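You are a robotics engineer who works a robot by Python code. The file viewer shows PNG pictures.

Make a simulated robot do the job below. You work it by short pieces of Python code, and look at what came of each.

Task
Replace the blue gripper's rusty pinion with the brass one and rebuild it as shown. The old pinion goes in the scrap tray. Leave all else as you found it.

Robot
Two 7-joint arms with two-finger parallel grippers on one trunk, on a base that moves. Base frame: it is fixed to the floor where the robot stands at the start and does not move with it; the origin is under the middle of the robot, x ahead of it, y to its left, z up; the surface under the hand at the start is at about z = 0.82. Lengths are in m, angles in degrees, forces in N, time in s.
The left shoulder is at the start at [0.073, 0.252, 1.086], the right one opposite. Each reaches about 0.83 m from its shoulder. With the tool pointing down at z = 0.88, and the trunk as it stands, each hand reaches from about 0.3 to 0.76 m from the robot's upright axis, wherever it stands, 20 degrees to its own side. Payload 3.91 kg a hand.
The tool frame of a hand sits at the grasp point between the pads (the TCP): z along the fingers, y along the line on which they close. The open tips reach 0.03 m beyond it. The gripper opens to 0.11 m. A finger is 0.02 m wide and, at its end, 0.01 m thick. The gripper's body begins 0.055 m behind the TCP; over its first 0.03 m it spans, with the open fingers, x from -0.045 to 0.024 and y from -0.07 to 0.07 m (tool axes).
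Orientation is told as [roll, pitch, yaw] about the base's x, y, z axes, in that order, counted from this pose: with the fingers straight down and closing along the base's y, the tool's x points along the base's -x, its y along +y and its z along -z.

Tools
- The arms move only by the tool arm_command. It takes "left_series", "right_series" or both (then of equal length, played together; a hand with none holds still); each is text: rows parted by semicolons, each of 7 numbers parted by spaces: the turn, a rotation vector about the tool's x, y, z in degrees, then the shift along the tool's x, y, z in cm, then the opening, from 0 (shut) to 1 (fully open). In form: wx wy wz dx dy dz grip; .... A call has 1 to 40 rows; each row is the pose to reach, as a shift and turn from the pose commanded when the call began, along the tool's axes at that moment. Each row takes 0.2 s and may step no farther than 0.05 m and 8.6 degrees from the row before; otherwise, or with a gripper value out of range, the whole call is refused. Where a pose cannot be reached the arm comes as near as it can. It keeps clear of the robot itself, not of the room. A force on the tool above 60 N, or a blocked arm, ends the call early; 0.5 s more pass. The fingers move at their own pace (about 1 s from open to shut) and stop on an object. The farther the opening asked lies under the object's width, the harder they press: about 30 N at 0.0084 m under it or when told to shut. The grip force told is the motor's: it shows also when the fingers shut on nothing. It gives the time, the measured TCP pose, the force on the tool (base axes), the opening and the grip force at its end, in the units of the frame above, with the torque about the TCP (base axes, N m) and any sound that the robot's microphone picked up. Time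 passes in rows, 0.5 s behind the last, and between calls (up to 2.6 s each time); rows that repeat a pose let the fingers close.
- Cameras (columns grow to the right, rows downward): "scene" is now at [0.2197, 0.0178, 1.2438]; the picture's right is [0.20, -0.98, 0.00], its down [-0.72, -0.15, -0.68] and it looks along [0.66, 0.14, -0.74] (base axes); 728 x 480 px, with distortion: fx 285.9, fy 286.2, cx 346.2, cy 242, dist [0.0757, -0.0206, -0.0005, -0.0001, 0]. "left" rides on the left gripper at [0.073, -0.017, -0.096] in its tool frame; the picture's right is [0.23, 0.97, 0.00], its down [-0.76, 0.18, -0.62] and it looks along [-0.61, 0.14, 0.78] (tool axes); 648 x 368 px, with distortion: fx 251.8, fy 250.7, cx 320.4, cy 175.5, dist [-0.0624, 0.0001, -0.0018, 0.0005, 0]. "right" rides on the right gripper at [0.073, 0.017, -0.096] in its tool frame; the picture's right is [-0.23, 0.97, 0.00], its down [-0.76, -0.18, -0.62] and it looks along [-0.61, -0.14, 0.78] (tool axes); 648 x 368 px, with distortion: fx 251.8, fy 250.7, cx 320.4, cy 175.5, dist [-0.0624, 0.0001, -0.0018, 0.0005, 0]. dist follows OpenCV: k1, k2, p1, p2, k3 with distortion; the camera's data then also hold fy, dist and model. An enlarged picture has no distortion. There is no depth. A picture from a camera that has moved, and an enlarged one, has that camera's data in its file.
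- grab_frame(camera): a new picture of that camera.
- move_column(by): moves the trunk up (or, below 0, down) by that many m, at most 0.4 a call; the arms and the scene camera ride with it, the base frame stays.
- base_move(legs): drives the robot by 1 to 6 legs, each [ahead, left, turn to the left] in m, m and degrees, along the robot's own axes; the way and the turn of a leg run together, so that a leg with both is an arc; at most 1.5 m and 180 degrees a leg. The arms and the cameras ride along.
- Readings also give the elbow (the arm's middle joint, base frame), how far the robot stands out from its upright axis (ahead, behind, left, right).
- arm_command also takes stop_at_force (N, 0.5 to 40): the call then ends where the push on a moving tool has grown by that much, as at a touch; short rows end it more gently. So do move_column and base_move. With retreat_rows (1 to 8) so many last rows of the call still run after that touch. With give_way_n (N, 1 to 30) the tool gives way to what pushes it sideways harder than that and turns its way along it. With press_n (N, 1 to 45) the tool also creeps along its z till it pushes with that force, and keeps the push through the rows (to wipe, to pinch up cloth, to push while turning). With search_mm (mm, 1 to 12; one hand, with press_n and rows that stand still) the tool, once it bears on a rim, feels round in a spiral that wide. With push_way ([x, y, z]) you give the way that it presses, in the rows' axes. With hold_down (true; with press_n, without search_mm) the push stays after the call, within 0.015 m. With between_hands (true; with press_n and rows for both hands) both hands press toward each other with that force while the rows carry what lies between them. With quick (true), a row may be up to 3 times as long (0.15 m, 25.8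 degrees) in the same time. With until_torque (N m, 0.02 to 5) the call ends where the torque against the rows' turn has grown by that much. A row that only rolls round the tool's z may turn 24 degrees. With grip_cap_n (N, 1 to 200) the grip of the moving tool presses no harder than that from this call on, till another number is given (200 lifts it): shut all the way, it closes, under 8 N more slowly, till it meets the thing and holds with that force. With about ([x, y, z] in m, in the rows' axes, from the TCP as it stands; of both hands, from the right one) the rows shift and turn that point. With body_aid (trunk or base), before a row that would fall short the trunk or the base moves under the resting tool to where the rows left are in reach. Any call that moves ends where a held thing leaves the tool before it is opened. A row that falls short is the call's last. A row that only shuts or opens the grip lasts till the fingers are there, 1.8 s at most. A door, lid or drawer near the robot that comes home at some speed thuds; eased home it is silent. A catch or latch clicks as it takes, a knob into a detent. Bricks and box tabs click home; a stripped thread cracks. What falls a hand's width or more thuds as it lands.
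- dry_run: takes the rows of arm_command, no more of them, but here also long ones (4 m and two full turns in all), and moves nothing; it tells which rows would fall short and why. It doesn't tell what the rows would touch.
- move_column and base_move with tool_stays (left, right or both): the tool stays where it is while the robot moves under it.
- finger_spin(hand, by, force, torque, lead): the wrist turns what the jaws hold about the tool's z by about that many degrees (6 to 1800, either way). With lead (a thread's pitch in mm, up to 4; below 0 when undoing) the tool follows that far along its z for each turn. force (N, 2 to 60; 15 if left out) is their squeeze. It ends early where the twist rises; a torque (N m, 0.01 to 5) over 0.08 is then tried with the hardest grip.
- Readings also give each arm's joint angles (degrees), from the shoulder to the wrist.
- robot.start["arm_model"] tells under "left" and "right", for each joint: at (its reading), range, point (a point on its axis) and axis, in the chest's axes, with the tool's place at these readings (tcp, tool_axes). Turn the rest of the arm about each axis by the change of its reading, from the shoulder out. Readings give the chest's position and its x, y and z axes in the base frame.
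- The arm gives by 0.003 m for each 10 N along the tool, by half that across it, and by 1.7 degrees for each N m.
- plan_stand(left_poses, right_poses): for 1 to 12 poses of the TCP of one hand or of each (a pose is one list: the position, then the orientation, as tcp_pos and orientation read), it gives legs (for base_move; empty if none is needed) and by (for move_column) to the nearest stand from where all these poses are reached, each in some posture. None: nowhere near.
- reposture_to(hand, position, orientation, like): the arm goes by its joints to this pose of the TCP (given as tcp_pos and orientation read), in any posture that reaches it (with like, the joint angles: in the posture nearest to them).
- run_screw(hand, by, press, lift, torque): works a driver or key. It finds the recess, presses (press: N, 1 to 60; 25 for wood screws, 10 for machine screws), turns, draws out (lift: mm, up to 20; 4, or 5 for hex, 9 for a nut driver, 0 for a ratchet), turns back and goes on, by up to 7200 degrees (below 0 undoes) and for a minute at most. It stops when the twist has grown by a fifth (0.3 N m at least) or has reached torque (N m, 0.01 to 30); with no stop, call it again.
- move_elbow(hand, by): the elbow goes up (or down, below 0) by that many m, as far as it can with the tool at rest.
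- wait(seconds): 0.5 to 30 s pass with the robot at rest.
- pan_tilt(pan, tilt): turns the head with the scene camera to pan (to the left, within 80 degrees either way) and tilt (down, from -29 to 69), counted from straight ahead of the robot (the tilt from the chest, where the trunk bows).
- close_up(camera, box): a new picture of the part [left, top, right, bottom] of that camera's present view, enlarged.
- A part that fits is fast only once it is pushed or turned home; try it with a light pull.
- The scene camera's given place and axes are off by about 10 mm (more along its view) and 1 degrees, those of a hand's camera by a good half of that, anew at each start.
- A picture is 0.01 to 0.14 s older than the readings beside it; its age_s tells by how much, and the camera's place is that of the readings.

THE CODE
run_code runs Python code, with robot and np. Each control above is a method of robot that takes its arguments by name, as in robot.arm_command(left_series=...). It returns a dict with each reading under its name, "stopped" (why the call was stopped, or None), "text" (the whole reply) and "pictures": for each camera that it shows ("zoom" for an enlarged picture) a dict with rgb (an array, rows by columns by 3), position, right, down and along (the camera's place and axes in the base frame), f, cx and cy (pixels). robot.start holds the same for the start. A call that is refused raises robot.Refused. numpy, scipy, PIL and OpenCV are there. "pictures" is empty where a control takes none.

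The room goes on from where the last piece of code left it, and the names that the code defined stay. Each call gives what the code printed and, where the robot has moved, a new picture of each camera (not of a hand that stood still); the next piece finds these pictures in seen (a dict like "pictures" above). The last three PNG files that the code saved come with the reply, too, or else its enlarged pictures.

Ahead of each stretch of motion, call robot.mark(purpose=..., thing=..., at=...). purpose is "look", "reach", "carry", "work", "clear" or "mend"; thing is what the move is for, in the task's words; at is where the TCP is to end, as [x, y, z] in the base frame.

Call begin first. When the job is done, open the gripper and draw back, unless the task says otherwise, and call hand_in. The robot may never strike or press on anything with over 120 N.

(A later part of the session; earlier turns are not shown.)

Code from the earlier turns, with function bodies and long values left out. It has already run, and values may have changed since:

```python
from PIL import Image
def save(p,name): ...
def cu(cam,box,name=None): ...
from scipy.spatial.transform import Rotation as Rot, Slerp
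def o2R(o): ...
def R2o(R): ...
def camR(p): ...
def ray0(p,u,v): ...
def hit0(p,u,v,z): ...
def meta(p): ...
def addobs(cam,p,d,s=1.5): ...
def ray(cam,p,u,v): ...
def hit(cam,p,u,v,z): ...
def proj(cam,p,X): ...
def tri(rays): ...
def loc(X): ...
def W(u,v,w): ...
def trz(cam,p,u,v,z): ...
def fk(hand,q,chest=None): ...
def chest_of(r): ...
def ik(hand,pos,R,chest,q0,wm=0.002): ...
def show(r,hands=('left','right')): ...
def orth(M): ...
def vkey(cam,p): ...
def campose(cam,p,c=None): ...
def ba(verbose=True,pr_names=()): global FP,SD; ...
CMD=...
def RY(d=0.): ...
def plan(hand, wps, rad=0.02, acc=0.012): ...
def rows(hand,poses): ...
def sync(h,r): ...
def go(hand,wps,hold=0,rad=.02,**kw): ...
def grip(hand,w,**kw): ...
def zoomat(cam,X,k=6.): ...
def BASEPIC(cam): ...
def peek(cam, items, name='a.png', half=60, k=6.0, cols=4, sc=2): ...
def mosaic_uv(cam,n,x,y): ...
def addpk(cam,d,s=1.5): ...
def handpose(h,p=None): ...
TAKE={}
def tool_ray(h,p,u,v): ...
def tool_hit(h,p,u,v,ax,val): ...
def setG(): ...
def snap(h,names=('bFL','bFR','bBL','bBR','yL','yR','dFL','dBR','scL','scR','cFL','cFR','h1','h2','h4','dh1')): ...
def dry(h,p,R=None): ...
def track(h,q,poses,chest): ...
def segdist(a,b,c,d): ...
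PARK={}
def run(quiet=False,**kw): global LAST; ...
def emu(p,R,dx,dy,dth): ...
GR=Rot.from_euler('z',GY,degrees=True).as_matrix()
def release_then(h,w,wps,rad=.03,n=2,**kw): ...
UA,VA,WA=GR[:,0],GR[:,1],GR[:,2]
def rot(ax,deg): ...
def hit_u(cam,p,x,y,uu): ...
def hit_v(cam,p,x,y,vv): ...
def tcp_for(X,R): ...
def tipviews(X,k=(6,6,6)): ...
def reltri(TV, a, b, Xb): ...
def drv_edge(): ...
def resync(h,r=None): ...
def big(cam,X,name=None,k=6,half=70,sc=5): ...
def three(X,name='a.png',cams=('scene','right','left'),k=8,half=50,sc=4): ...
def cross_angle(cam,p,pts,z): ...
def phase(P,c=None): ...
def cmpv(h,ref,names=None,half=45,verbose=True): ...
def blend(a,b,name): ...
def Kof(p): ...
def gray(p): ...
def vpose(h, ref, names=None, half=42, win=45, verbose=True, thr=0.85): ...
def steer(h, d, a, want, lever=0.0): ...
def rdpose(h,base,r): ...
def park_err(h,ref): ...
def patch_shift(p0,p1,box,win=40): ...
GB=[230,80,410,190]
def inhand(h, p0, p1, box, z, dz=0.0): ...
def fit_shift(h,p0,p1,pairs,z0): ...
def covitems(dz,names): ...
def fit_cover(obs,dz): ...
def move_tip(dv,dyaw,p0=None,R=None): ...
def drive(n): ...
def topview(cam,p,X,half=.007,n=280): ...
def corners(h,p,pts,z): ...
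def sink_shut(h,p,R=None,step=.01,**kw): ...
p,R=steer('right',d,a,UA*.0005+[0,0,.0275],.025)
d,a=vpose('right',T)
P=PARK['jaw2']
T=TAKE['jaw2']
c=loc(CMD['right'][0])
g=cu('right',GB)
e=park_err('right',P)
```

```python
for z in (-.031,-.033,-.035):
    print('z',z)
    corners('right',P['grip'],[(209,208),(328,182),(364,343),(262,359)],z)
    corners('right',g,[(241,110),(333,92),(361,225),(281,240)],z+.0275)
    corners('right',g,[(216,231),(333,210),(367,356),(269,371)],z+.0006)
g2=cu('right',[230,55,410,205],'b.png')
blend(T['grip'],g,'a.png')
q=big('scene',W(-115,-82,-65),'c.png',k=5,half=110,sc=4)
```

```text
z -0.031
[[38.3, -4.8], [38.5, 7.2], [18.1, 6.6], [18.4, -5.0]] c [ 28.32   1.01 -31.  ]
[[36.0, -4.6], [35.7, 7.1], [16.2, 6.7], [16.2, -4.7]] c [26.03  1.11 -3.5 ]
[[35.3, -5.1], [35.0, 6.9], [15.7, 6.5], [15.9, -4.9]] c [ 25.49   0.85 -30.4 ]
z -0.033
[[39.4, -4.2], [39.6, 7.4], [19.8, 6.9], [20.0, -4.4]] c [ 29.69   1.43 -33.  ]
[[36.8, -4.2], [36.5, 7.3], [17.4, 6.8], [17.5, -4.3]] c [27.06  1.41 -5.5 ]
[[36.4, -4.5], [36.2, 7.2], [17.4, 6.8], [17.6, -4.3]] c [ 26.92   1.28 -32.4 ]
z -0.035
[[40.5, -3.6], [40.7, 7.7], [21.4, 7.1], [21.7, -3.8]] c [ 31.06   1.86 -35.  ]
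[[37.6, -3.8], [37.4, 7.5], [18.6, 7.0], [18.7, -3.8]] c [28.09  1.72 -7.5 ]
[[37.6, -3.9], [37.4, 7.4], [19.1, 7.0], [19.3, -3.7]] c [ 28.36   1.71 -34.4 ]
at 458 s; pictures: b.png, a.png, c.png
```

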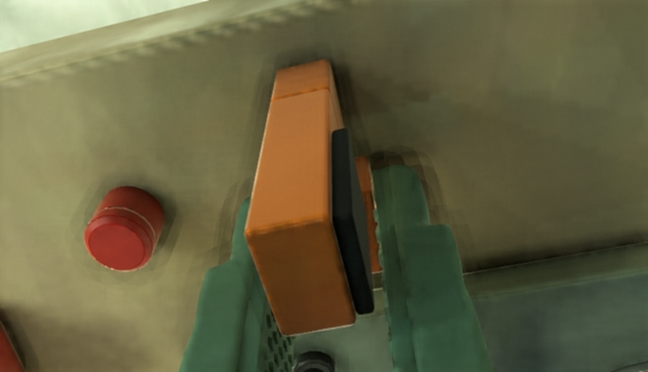

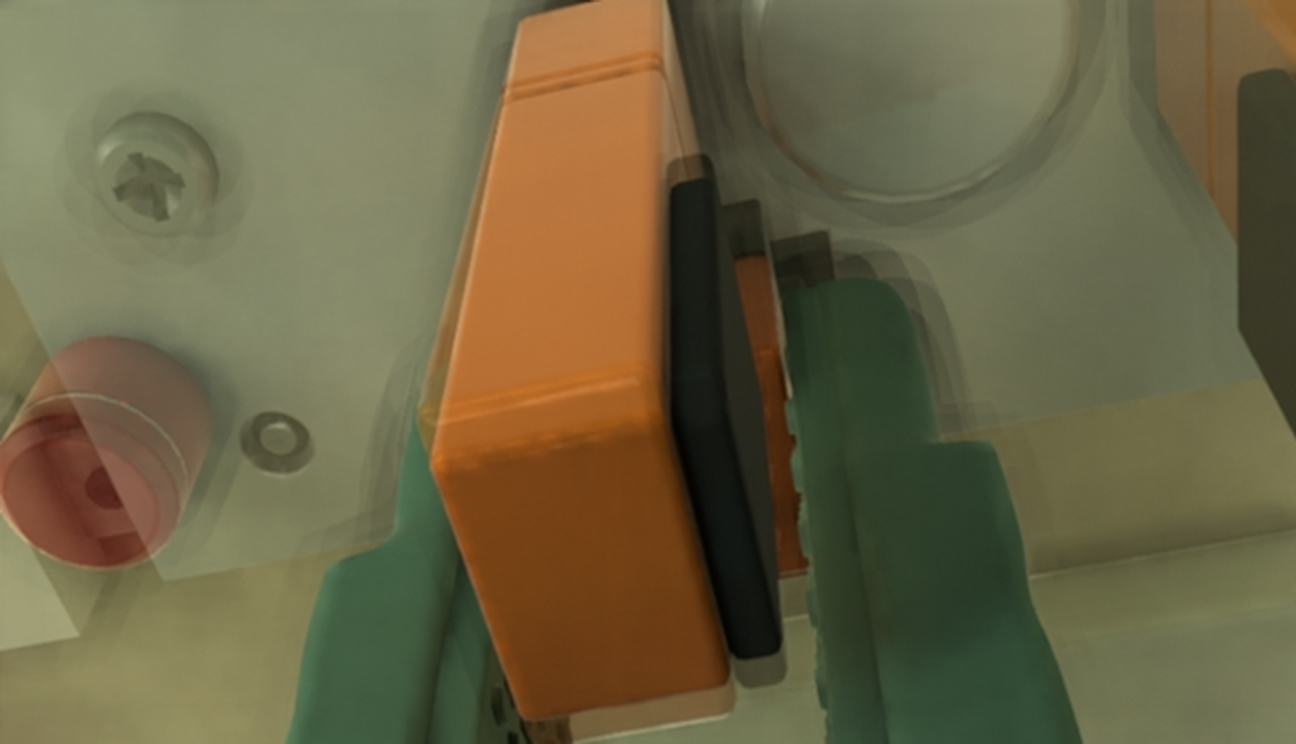

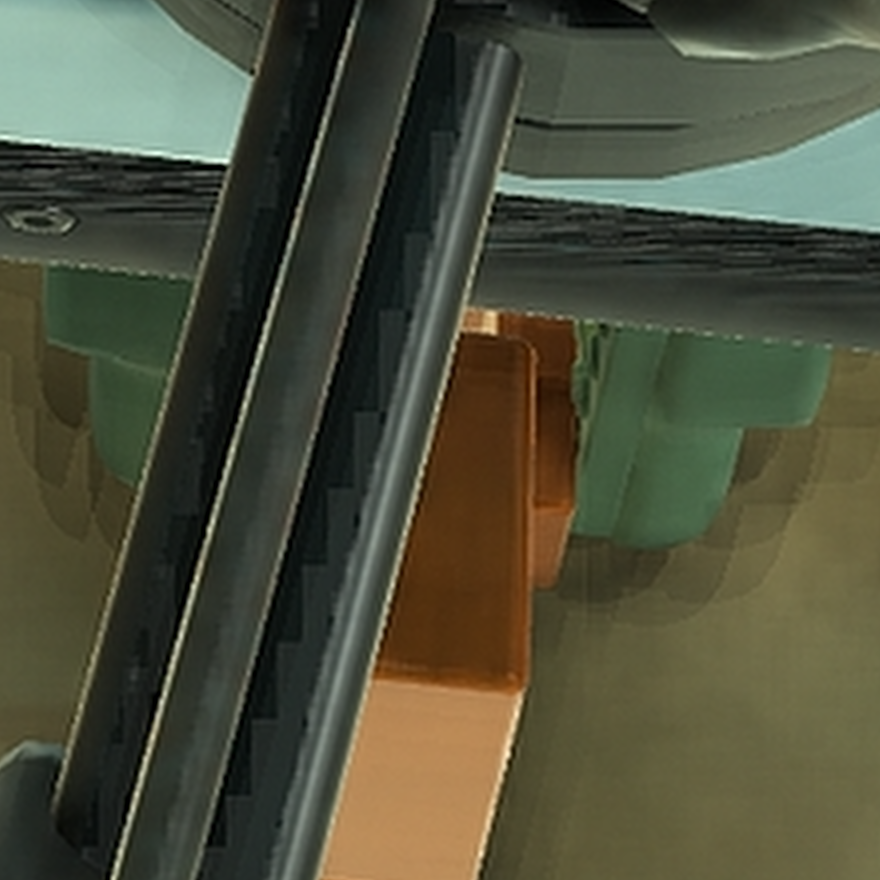

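```python
G_jaw2=g
qa=big('scene',W(-25.7,24.7,25),None,k=6,half=90,sc=4); qb=big('scene',W(24.3,-26.7,25),None,k=6,half=90,sc=4)
Image.fromarray(np.hstack([qa['rgb'],qb['rgb']])).save('a.png')
la=big('left',W(-25.7,24.7,25),None,k=6,half=90,sc=4); lb=big('left',W(24.3,-26.7,25),None,k=6,half=90,sc=4)
Image.fromarray(np.hstack([la['rgb'],lb['rgb']])).save('b.png')
```

```text
at 458 s; pictures: a.png, b.png
```

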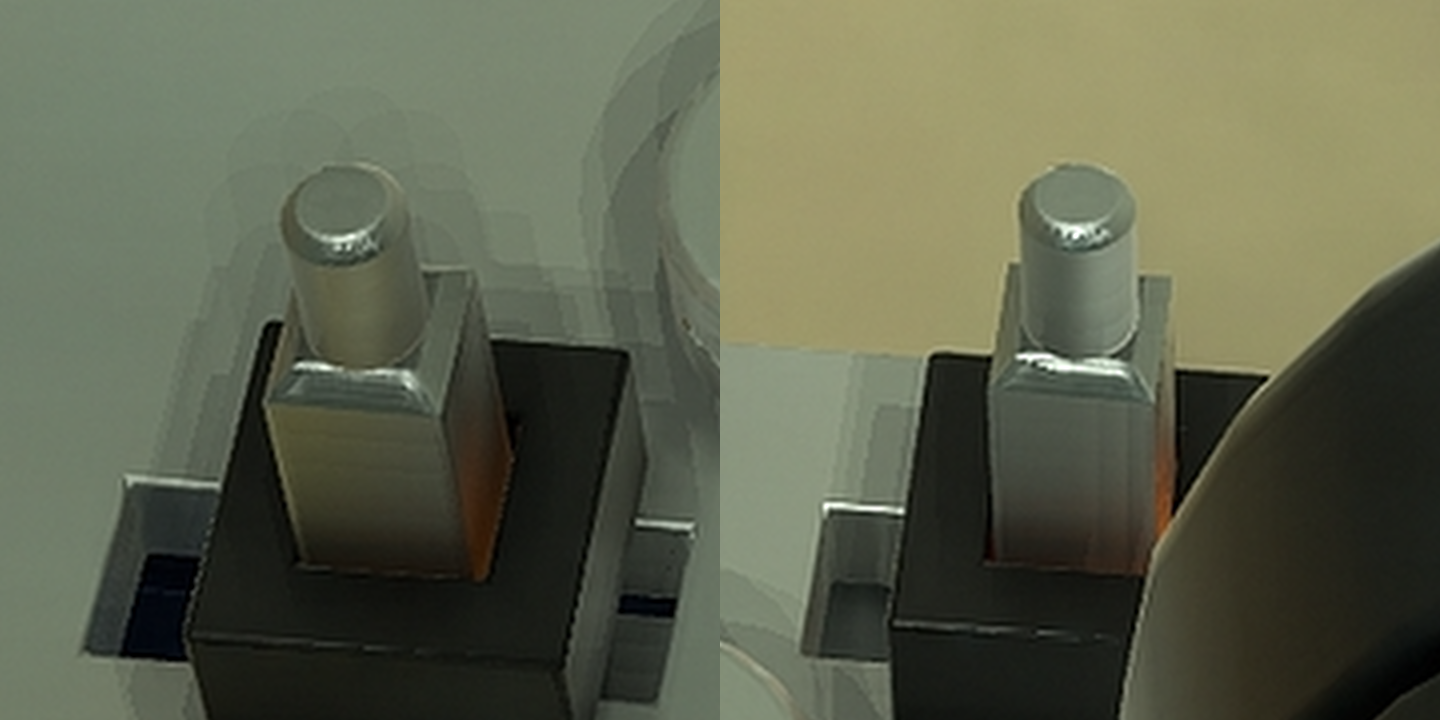

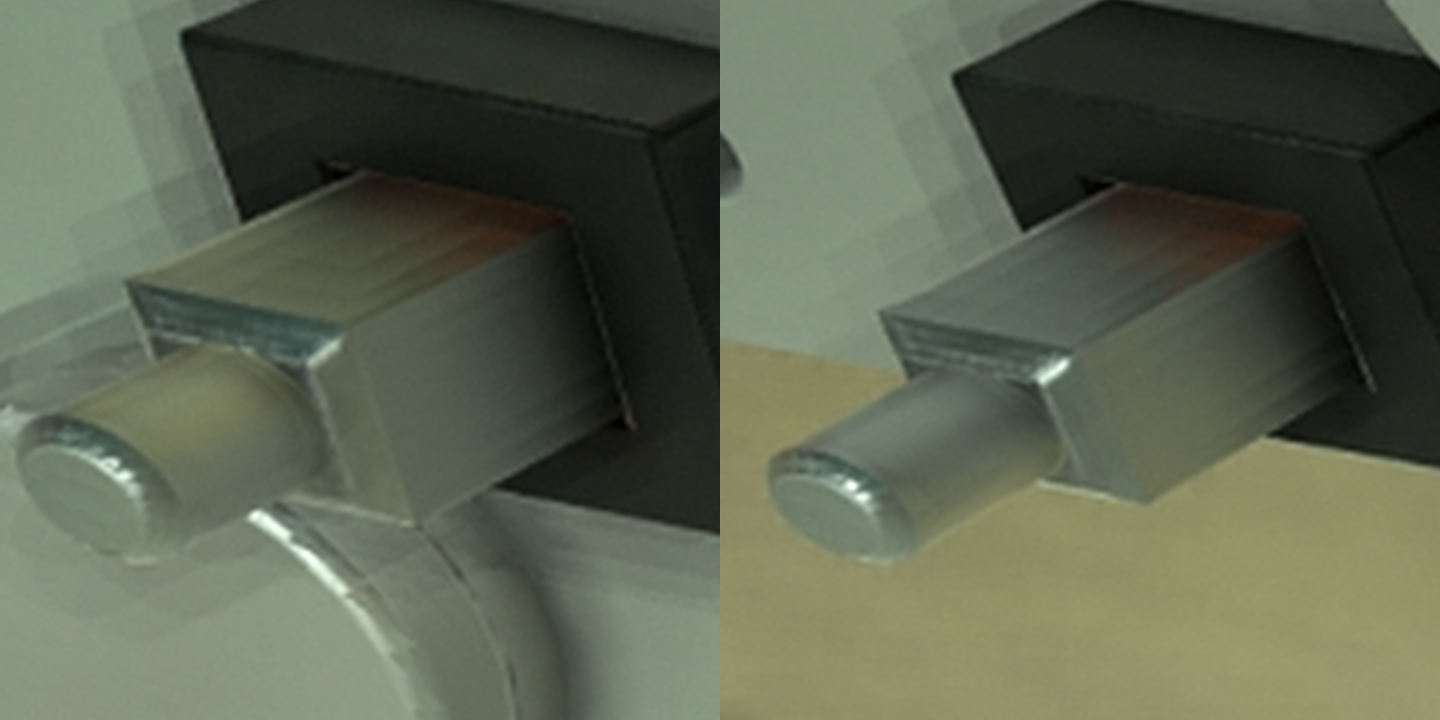

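```python
p1=tri([ray('scene',qa,342,201),ray('left',la,86,497)]); p2=tri([ray('scene',qb,1078-720,196),ray('left',lb,830-720,518)])
print(loc(p1),loc(p2),(loc(p1)+loc(p2))/2)
z=W(0,0,40)[2]
print(loc(hit('scene',qa,342,201,z)),loc(hit('scene',qb,358,196,z)))
print(loc(hit('left',la,86,497,z)),loc(hit('left',lb,110,518,z)))
# slot ends in scene, at cover top
z0=W(0,0,0)[2]
print([loc(hit('scene',qa,*uv,z0)).round(1) for uv in [(124,477),(695,521),(81,655)]],[loc(hit('scene',qb,*uv,z0)).round(1) for uv in [(822-720,503),(799-720,657)]])
```

```text
[-25.4809  23.511   41.5395] [ 24.6277 -26.929   41.4425] [-0.4266 -1.709  41.491 ]
[-25.3846  23.8813  40.    ] [ 24.5602 -26.8051  40.    ]
[-23.6795  21.7785  40.    ] [ 27.0388 -29.1775  40.    ]
[array([-18.9,  43.7,   0. ]), array([-18.6,   9. ,   0. ]), array([-31.3,  43.4,   0. ])] [array([31.2, -8.8,  0. ]), array([18.9, -9. ,  0. ])]
at 458 s; pictures: none, as the robot has not moved
```

```python
robot.mark(purpose='carry',thing='orange jaw onto its post',at=list(map(float,W(26.2,-26.5,48))))
c=loc(CMD['right'][0])
r=go('right',[(W(c[0],c[1],88),None,None,.045),(W(20,-29,93),None,None,.045),(W(26.2,-26.5,83),None,None,.012)],rad=.04)
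d,a=vpose('right',T)
g=cu('right',GB,'b.png')
oo=inhand('right',G_jaw2,g,[225,190,345,360],-.033)
o=three(W(24.3,-26.7,42),'a.png',cams=('scene','left'),k=6,half=90,sc=4)
```

```text
right n 11 cmd [ 26.2 -26.5  83. ] err [ 0.2 -1.2 -0.1] [0.  0.  0.1] F [ 0.4  0.5 -1.1] T [-0.01 -0.04 -0.03] w 0.0211 29.8 elbow [0.5914, -0.1615, 1.1484]
used ['bBR', 'dBR', 'scL', 'scR', 'h1', 'h2', 'h4'] res 42.1 | now-ref uvw [-0.2  -2.47 35.79] deg [ 0.07 -0.19 -0.07]
px [0.6 5.7] 0.81 tool shift [-0.69 -0.12  0.  ]
at 461 s; pictures: scene, right, b.png, a.png
```

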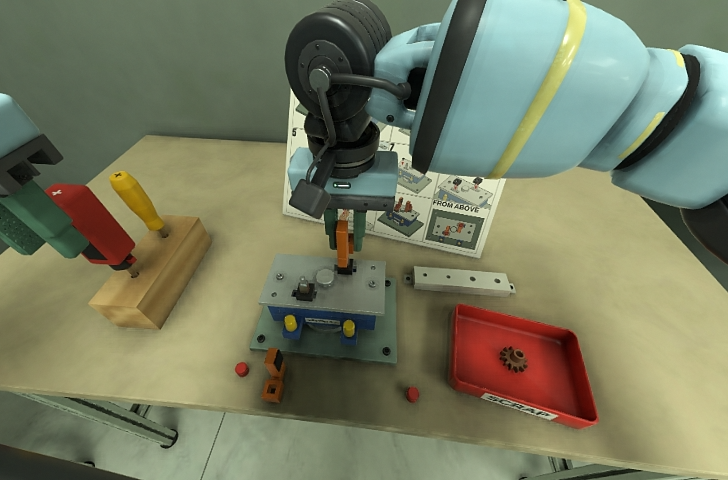

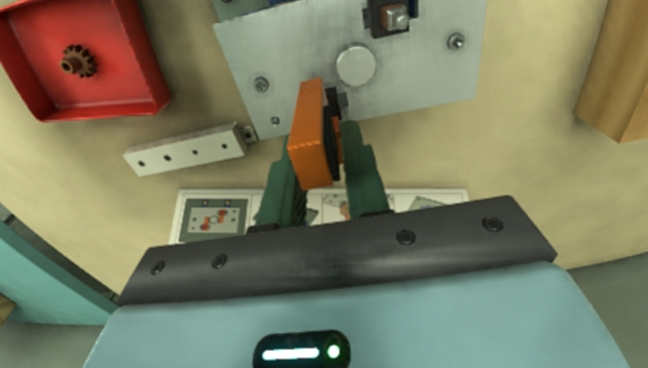

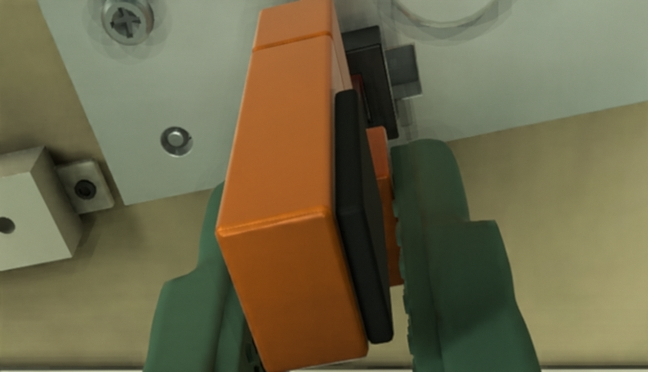

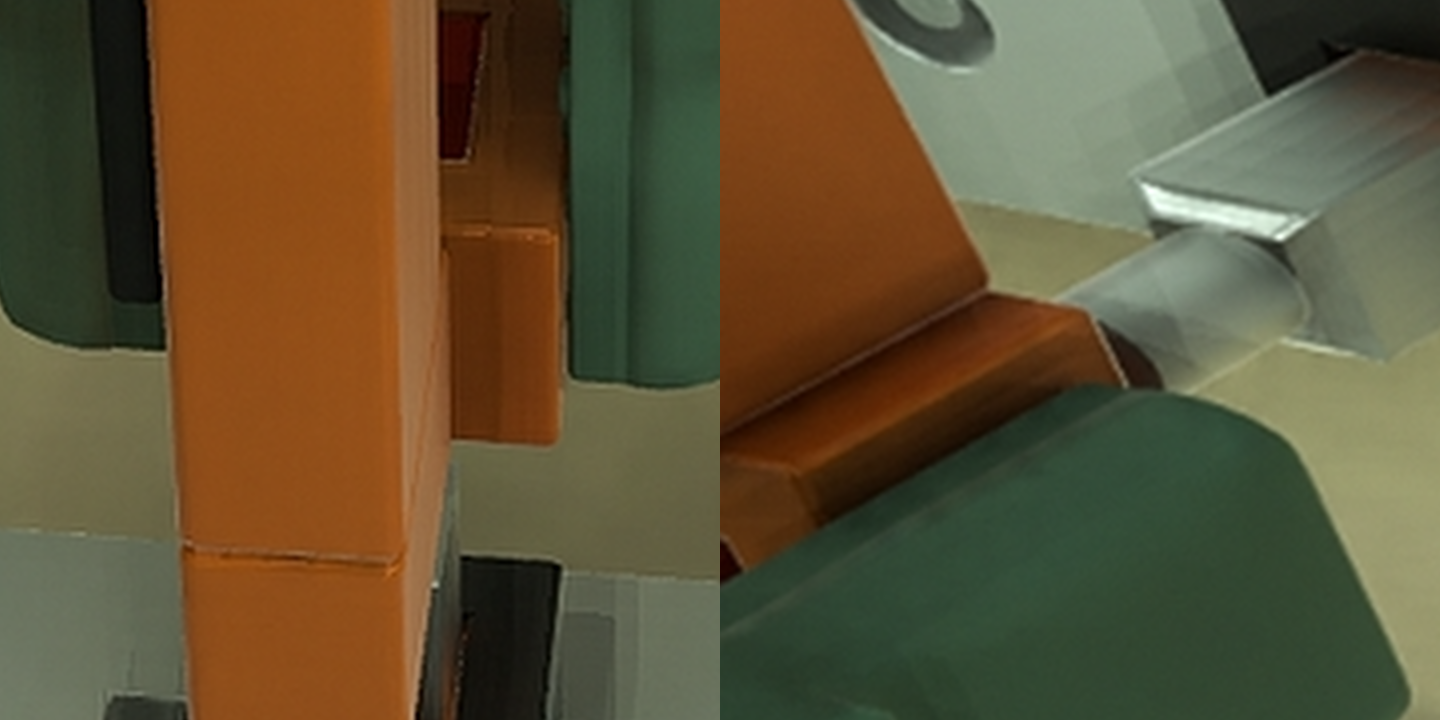

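```python
d,a=vpose('right',T,names=['dBR','scR','h1','h2','h4','scL'])
d2,a2=vpose('right',TAKE['blk2'],names=['dBR','scR','h1','h2','h4','scL'])
# hole centre of the jaw base in the tool frame, and pin of the seated block picture
print(tool_hit('right',g,386,127,2,.0318),tool_hit('right',g,391,174,2,.019),tool_hit('right',g,402,284,2,.019))
print('pin in blk2 ref',tool_hit('right',TAKE['blk2']['grip'],333,313,2,-.008))
print('blk2 corners',tool_hit('right',TAKE['blk2']['grip'],381,117,2,.0305),tool_hit('right',TAKE['blk2']['grip'],386,147,2,.0205))
```

```text
used ['dBR', 'scL', 'scR', 'h1', 'h2', 'h4'] res 1.1 | now-ref uvw [-0.12 -2.43 35.74] deg [ 0.06 -0.14 -0.06]
used ['dBR', 'scL', 'scR', 'h1', 'h2', 'h4'] res 1.1 | now-ref uvw [-1.94 -1.32 47.36] deg [-0.12 -0.01 -0.01]
[12.8297 11.3635 31.8   ] [10.7139 11.1318 19.    ] [-11.3081   9.1791  19.    ]
pin in blk2 ref [ 5.512   0.3207 -8.    ]
blk2 corners [15.4301 10.9133 30.5   ] [14.8369 11.1426 20.5   ]
at 461 s; pictures: 1200_zoom.png, 1201_zoom.png, 1202_zoom.png
```

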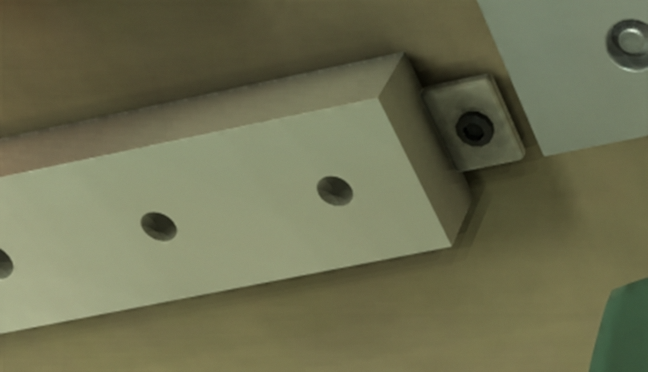

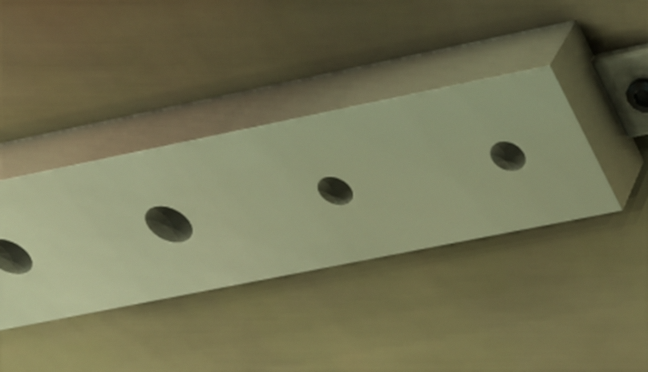

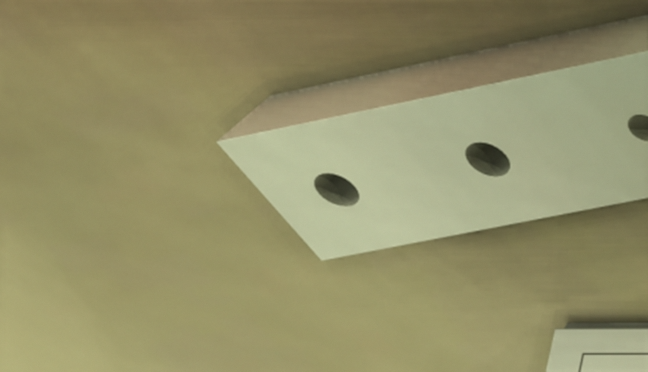

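```python
p,R=steer('right',d2,a2,-UA*.002+VA*.0001+[0,0,.043],.025)
r=go('right',[(p,R,None,.004),(p-WA*.026,None,None,.004),(p-WA*.034,None,None,.002)],rad=.002,stop_at_force=4.5)
d2,a2=vpose('right',TAKE['blk2'],names=['dBR','scR','h1','h2','h4','scL','cFR'])
g=cu('right',GB); Image.fromarray(np.vstack([T['grip']['rgb'],g['rgb']]).astype(np.uint8)).save('b.png')
o=three(W(24.3,-26.7,25),'a.png',cams=('scene','left'),k=6,half=90,sc=4)
```

```text
right n 12 cmd [ 26.2 -25.7  63.2] err [-0.1  1.3  0.1] [0. 0. 0.] F [-0.2 -0.3  0.2] T [ 0.02 -0.03  0.01] w 0.0211 29.7 elbow [0.5923, -0.1615, 1.1383]
  >> ["stopped in row 7 (right hand): the force on the tool changed by as much as was asked; the commanded pose now lies on the row's line, as far along as the tool got"]
used ['dBR', 'scL', 'scR', 'h1', 'h2', 'h4'] res 1.0 | now-ref uvw [-1.77  1.12 28.45] deg [-0.12  0.08  0.01]
at 462 s; pictures: scene, right, b.png, a.png
```

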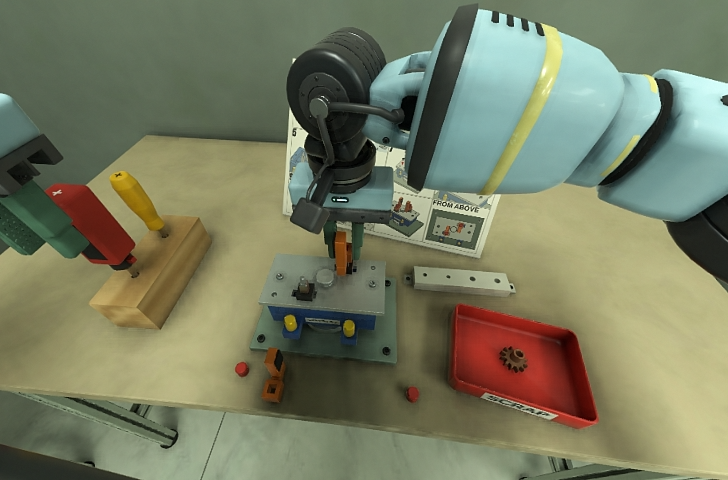

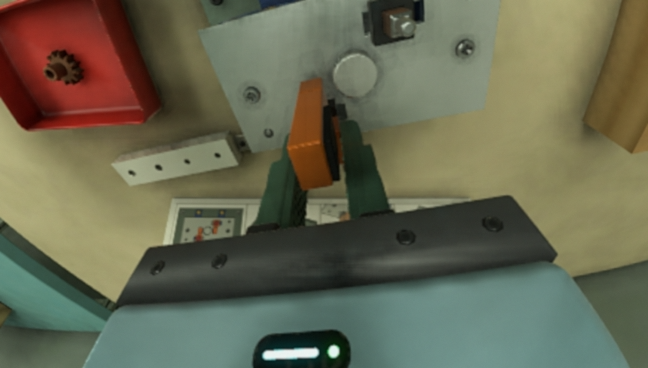

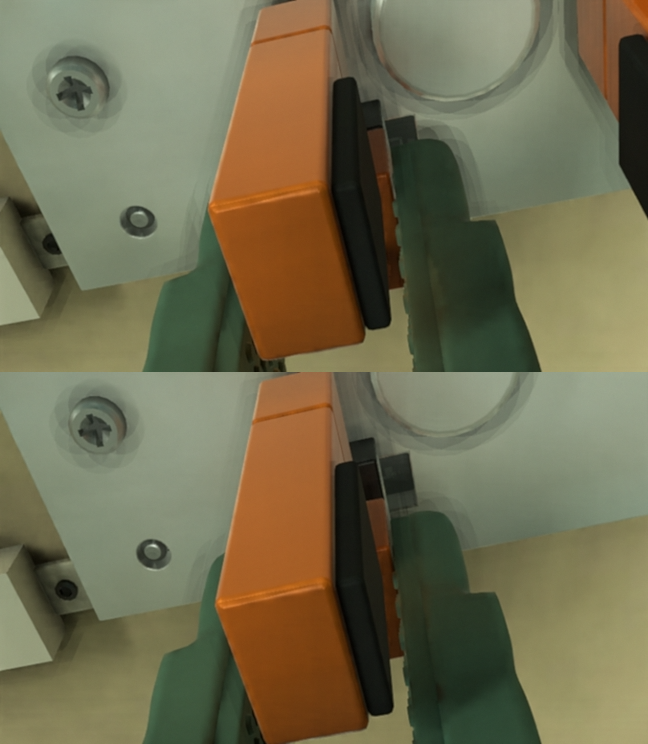

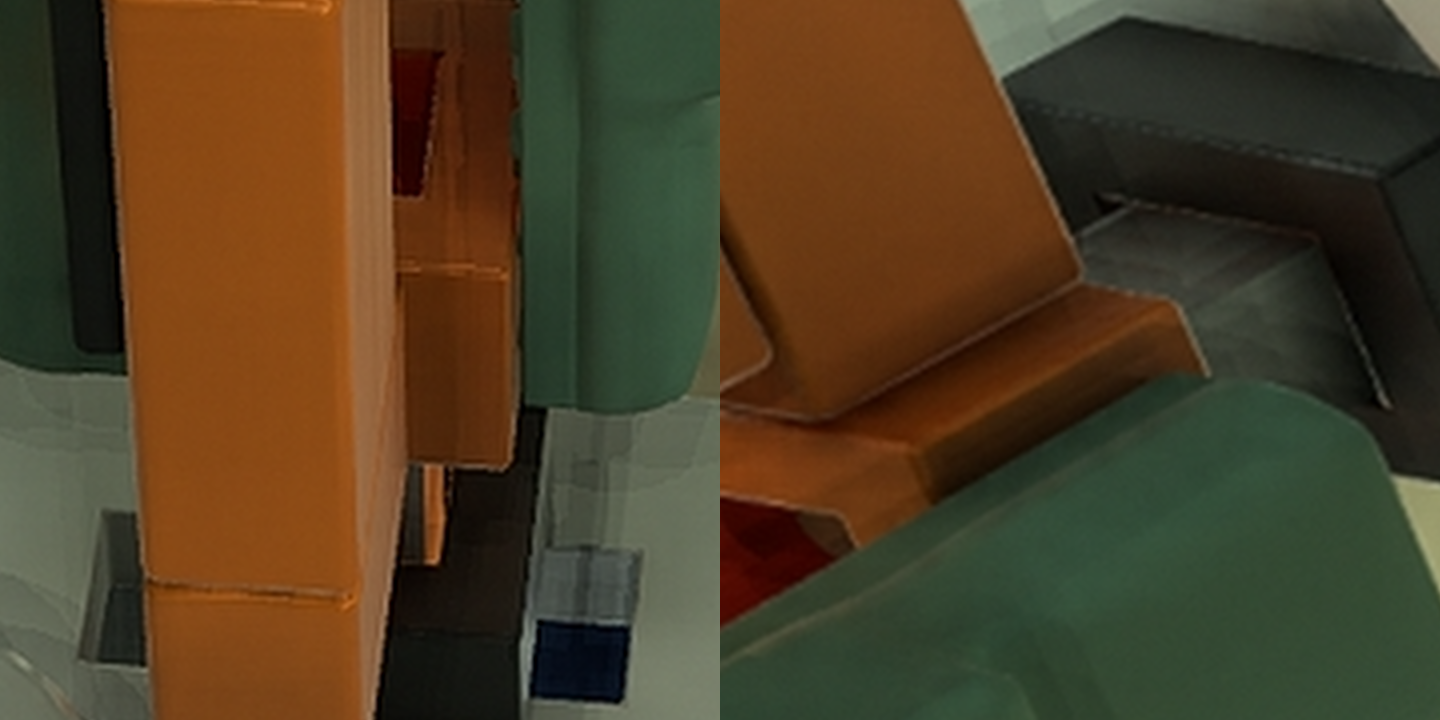

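```python
p,R=steer('right',d2,a2,-UA*.002+VA*.0003+[0,0,.028],.025)
r=go('right',[(p,R,None,.001),(p-WA*.004,None,None,.002),(p-WA*.012,None,None,.004),(p-WA*.019,None,None,.002)],rad=.0005,stop_at_force=5)
d2,a2=vpose('right',TAKE['blk2'],names=['dBR','scR','h1','h2','h4','scL','cFR'])
g=cu('right',GB); Image.fromarray(np.vstack([T['grip']['rgb'],g['rgb']]).astype(np.uint8)).save('b.png')
o=three(W(24.3,-26.7,20),'a.png',cams=('scene','left'),k=6,half=90,sc=4)
```

```text
right n 9 cmd [ 26.  -26.3  48.6] err [-0.5  2.   0. ] [0. 0. 0.] F [ 0.7 -0.4  0.4] T [ 0.   -0.02  0.01] w 0.0211 30.2 elbow [0.5941, -0.1614, 1.1295]
  >> ["stopped in row 9 (right hand): the force on the tool changed by as much as was asked; the commanded pose now lies on the row's line, as far along as the tool got"]
used ['dBR', 'scL', 'scR', 'cFR', 'h1', 'h2', 'h4'] res 3.7 | now-ref uvw [-2.68  0.38 12.91] deg [-0.08  0.1   0.  ]
at 465 s; pictures: scene, right, b.png, a.png
```

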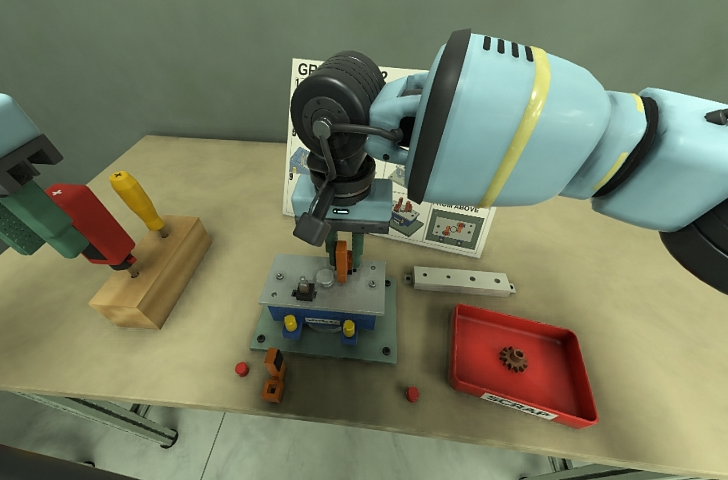

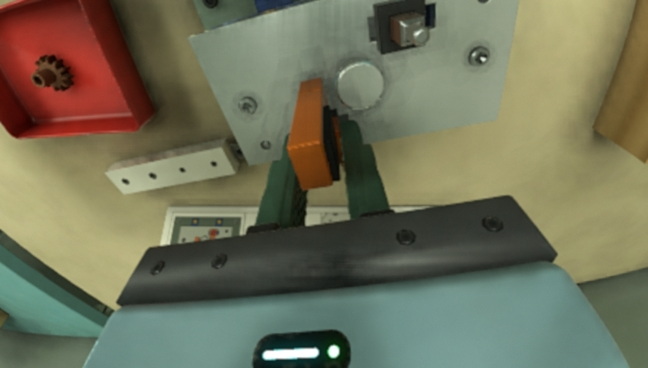

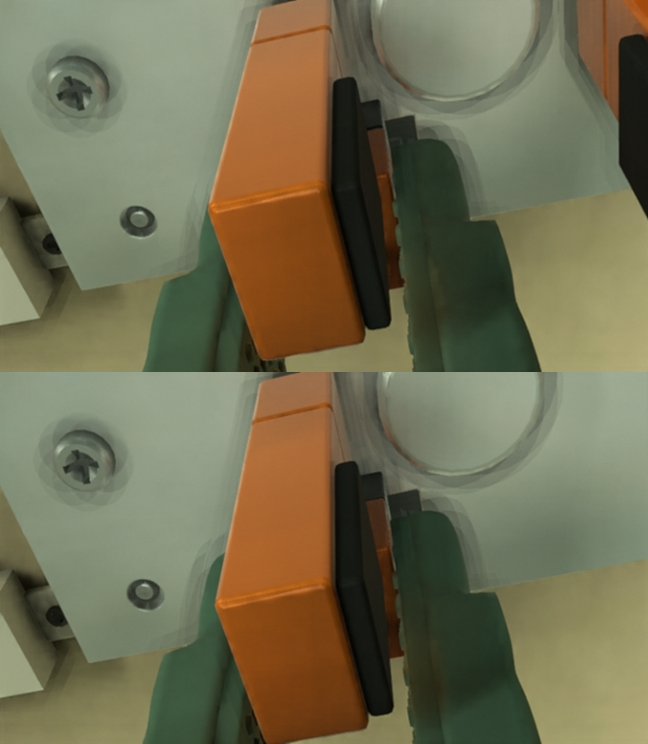

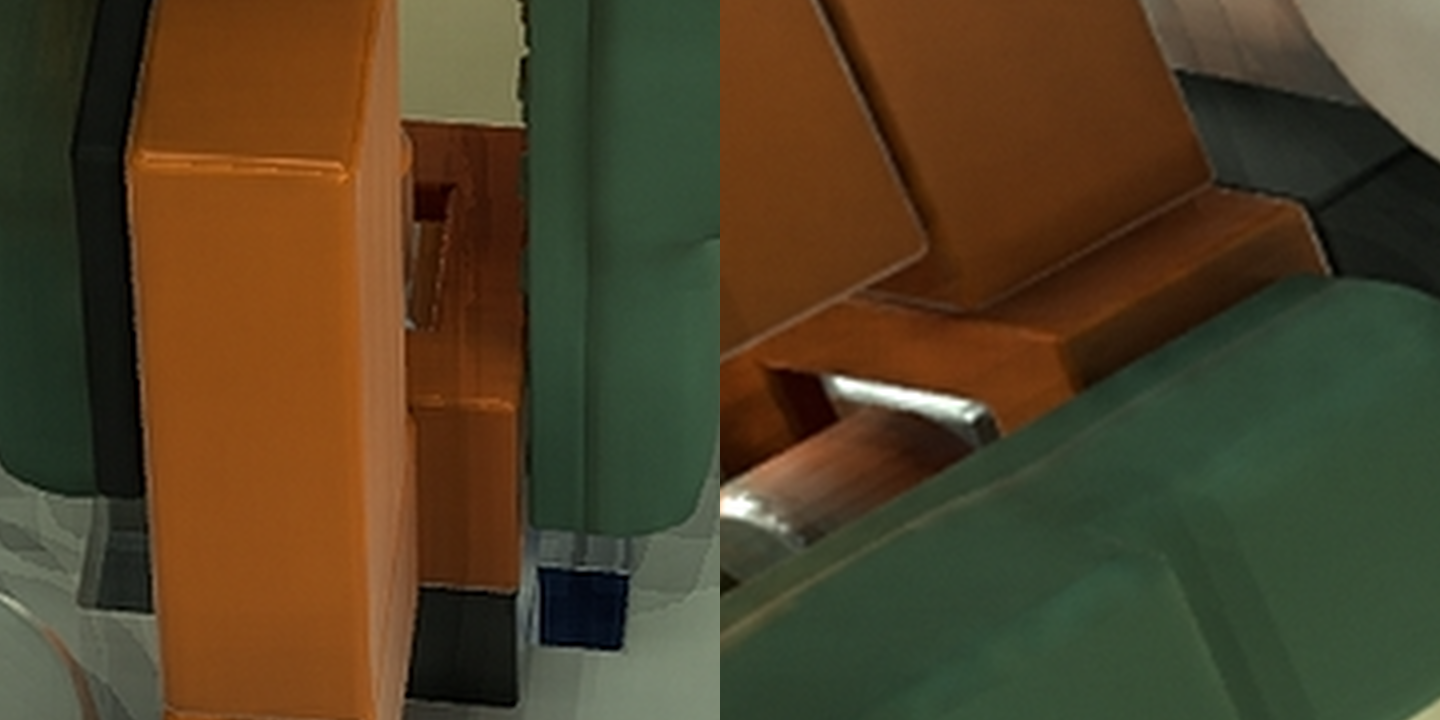

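```python
P=PARK['jaw1']; T=TAKE['jaw1']; print(loc(P['cmd'][0]),loc(T['cmd'][0]),list(T['z'].keys()))
print(np.degrees(Rot.from_matrix(P['cmd'][1]@RY().T).as_rotvec()).round(2),np.degrees(Rot.from_matrix(T['cmd'][1]@RY().T).as_rotvec()).round(2))
c=loc(CMD['right'][0])
wps=[(W(c[0],c[1],132),None,None,.04),(W(-125,58,105),P['cmd'][1],None,.045),(P['cmd'][0]+[0,0,.085],None,None,.04),(P['cmd'][0]+[0,0,.070],None,None,.015)]
print(robot.dry_run(right_series=rows('right',plan('right',wps+[(P['cmd'][0],None,None,.02)],.03)))['text'])
Image.fromarray(np.vstack([P['grip']['rgb'],T['grip']['rgb']]).astype(np.uint8)).save('a.png'); save(P['base'],'b.png')
```

```text
[-125.       58.      -55.7889] [-24.   25.2  48. ] ['bFL', 'bFR', 'bBL', 'bBR', 'yL', 'yR', 'dFL', 'scL', 'scR', 'cFL', 'cFR']
[0. 0. 0.] [0. 0. 0.]
every row is in reach
at 465 s; pictures: scene, a.png, b.png
```

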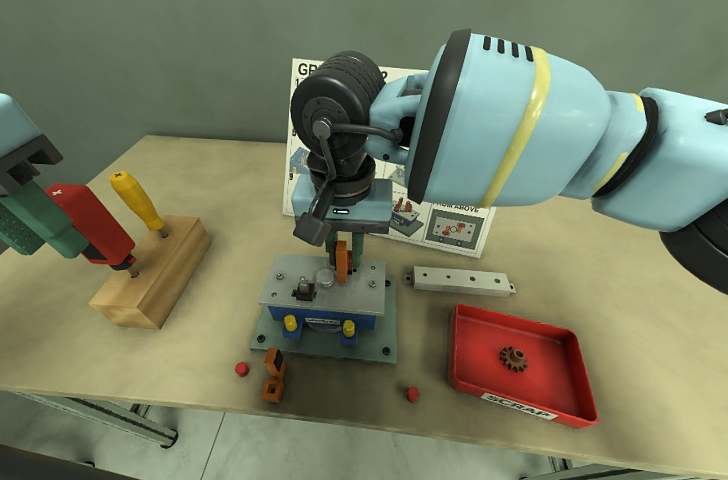

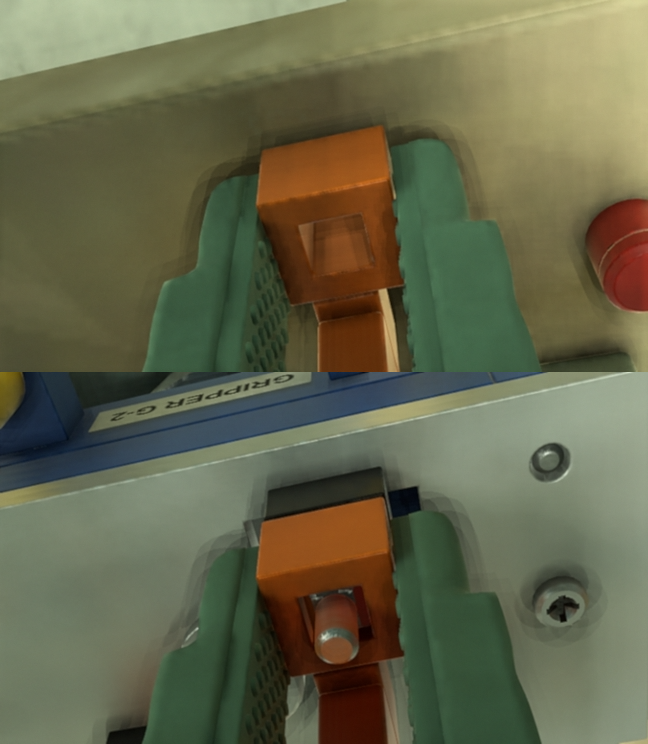

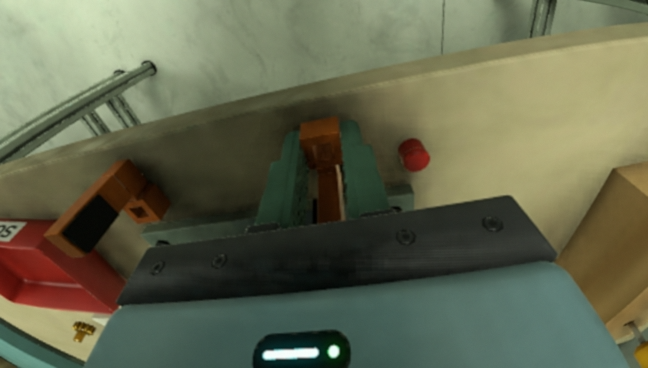

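```python
wps=[(W(c[0],c[1],132),None,None,.04),(W(-125,58,105),P['cmd'][1],None,.045),(P['cmd'][0]+[0,0,.045],None,None,.035),(P['cmd'][0]+[0,0,.026],None,None,.012)]
robot.mark(purpose='reach',thing='second orange jaw',at=list(map(float,P['cmd'][0])))
r=release_then('right',.032,wps,rad=.03)
e=park_err('right',P); print((e@GR*1000).round(2))
g=cu('right',GB)
Image.fromarray(np.vstack([P['grip']['rgb'],g['rgb']]).astype(np.uint8)).save('a.png')
```

```text
right n 16 cmd [-125.    58.   -29.8] err [-2.3  1.6 -0.7] [0. 0. 0.] F [0.2 0.  0. ] T [-0.   -0.01 -0.01] w 0.032 0.0 elbow [0.5716, -0.0906, 1.1033]
[-2.18  1.03 24.86]
at 469 s; pictures: scene, right, a.png
```

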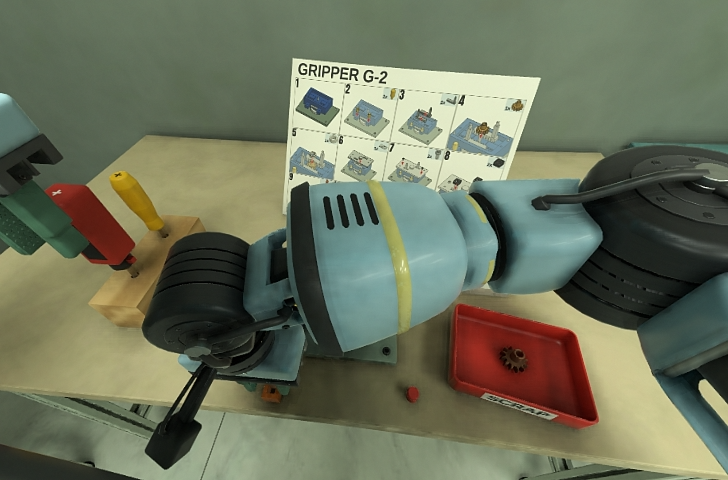

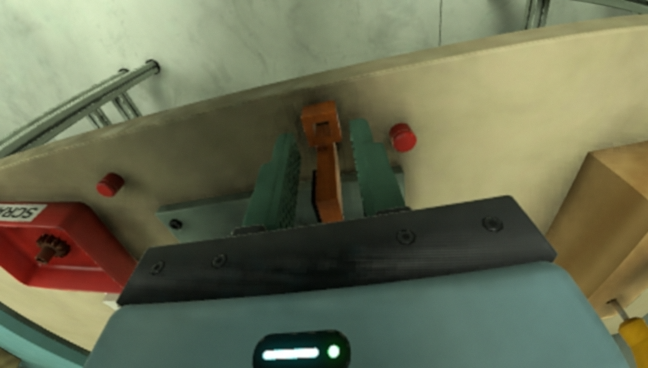

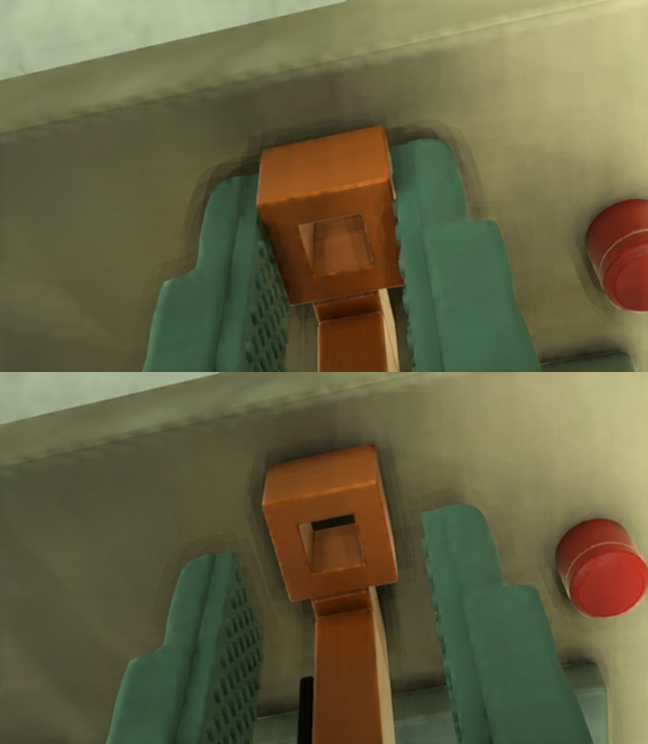

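```python
r=sink_shut('right',CMD['right'][0]-e)
g=cu('right',GB); e=park_err('right',P); print((e@GR*1000).round(2))
Image.fromarray(np.vstack([T['grip']['rgb'],g['rgb']]).astype(np.uint8)).save('a.png')
o=inhand('right',P['grip'],g,[280,195,390,295],.017,e[2])
blend(P['grip'],g,'b.png')
```

```text
right n 5 cmd [-122.8   57.   -54.6] err [-0.3  1.  -1.6] [0. 0. 0.] F [ 0.7 -0.6 -0.5] T [ 0.01 -0.03  0.03] w 0.021 29.9 elbow [0.5733, -0.092, 1.0925]
[ 2.03 -0.5   0.03]
px [ -4.3 -19.6] 0.86 tool shift [3.92 0.14 0.03]
at 470 s; pictures: scene, right, a.png, b.png
```

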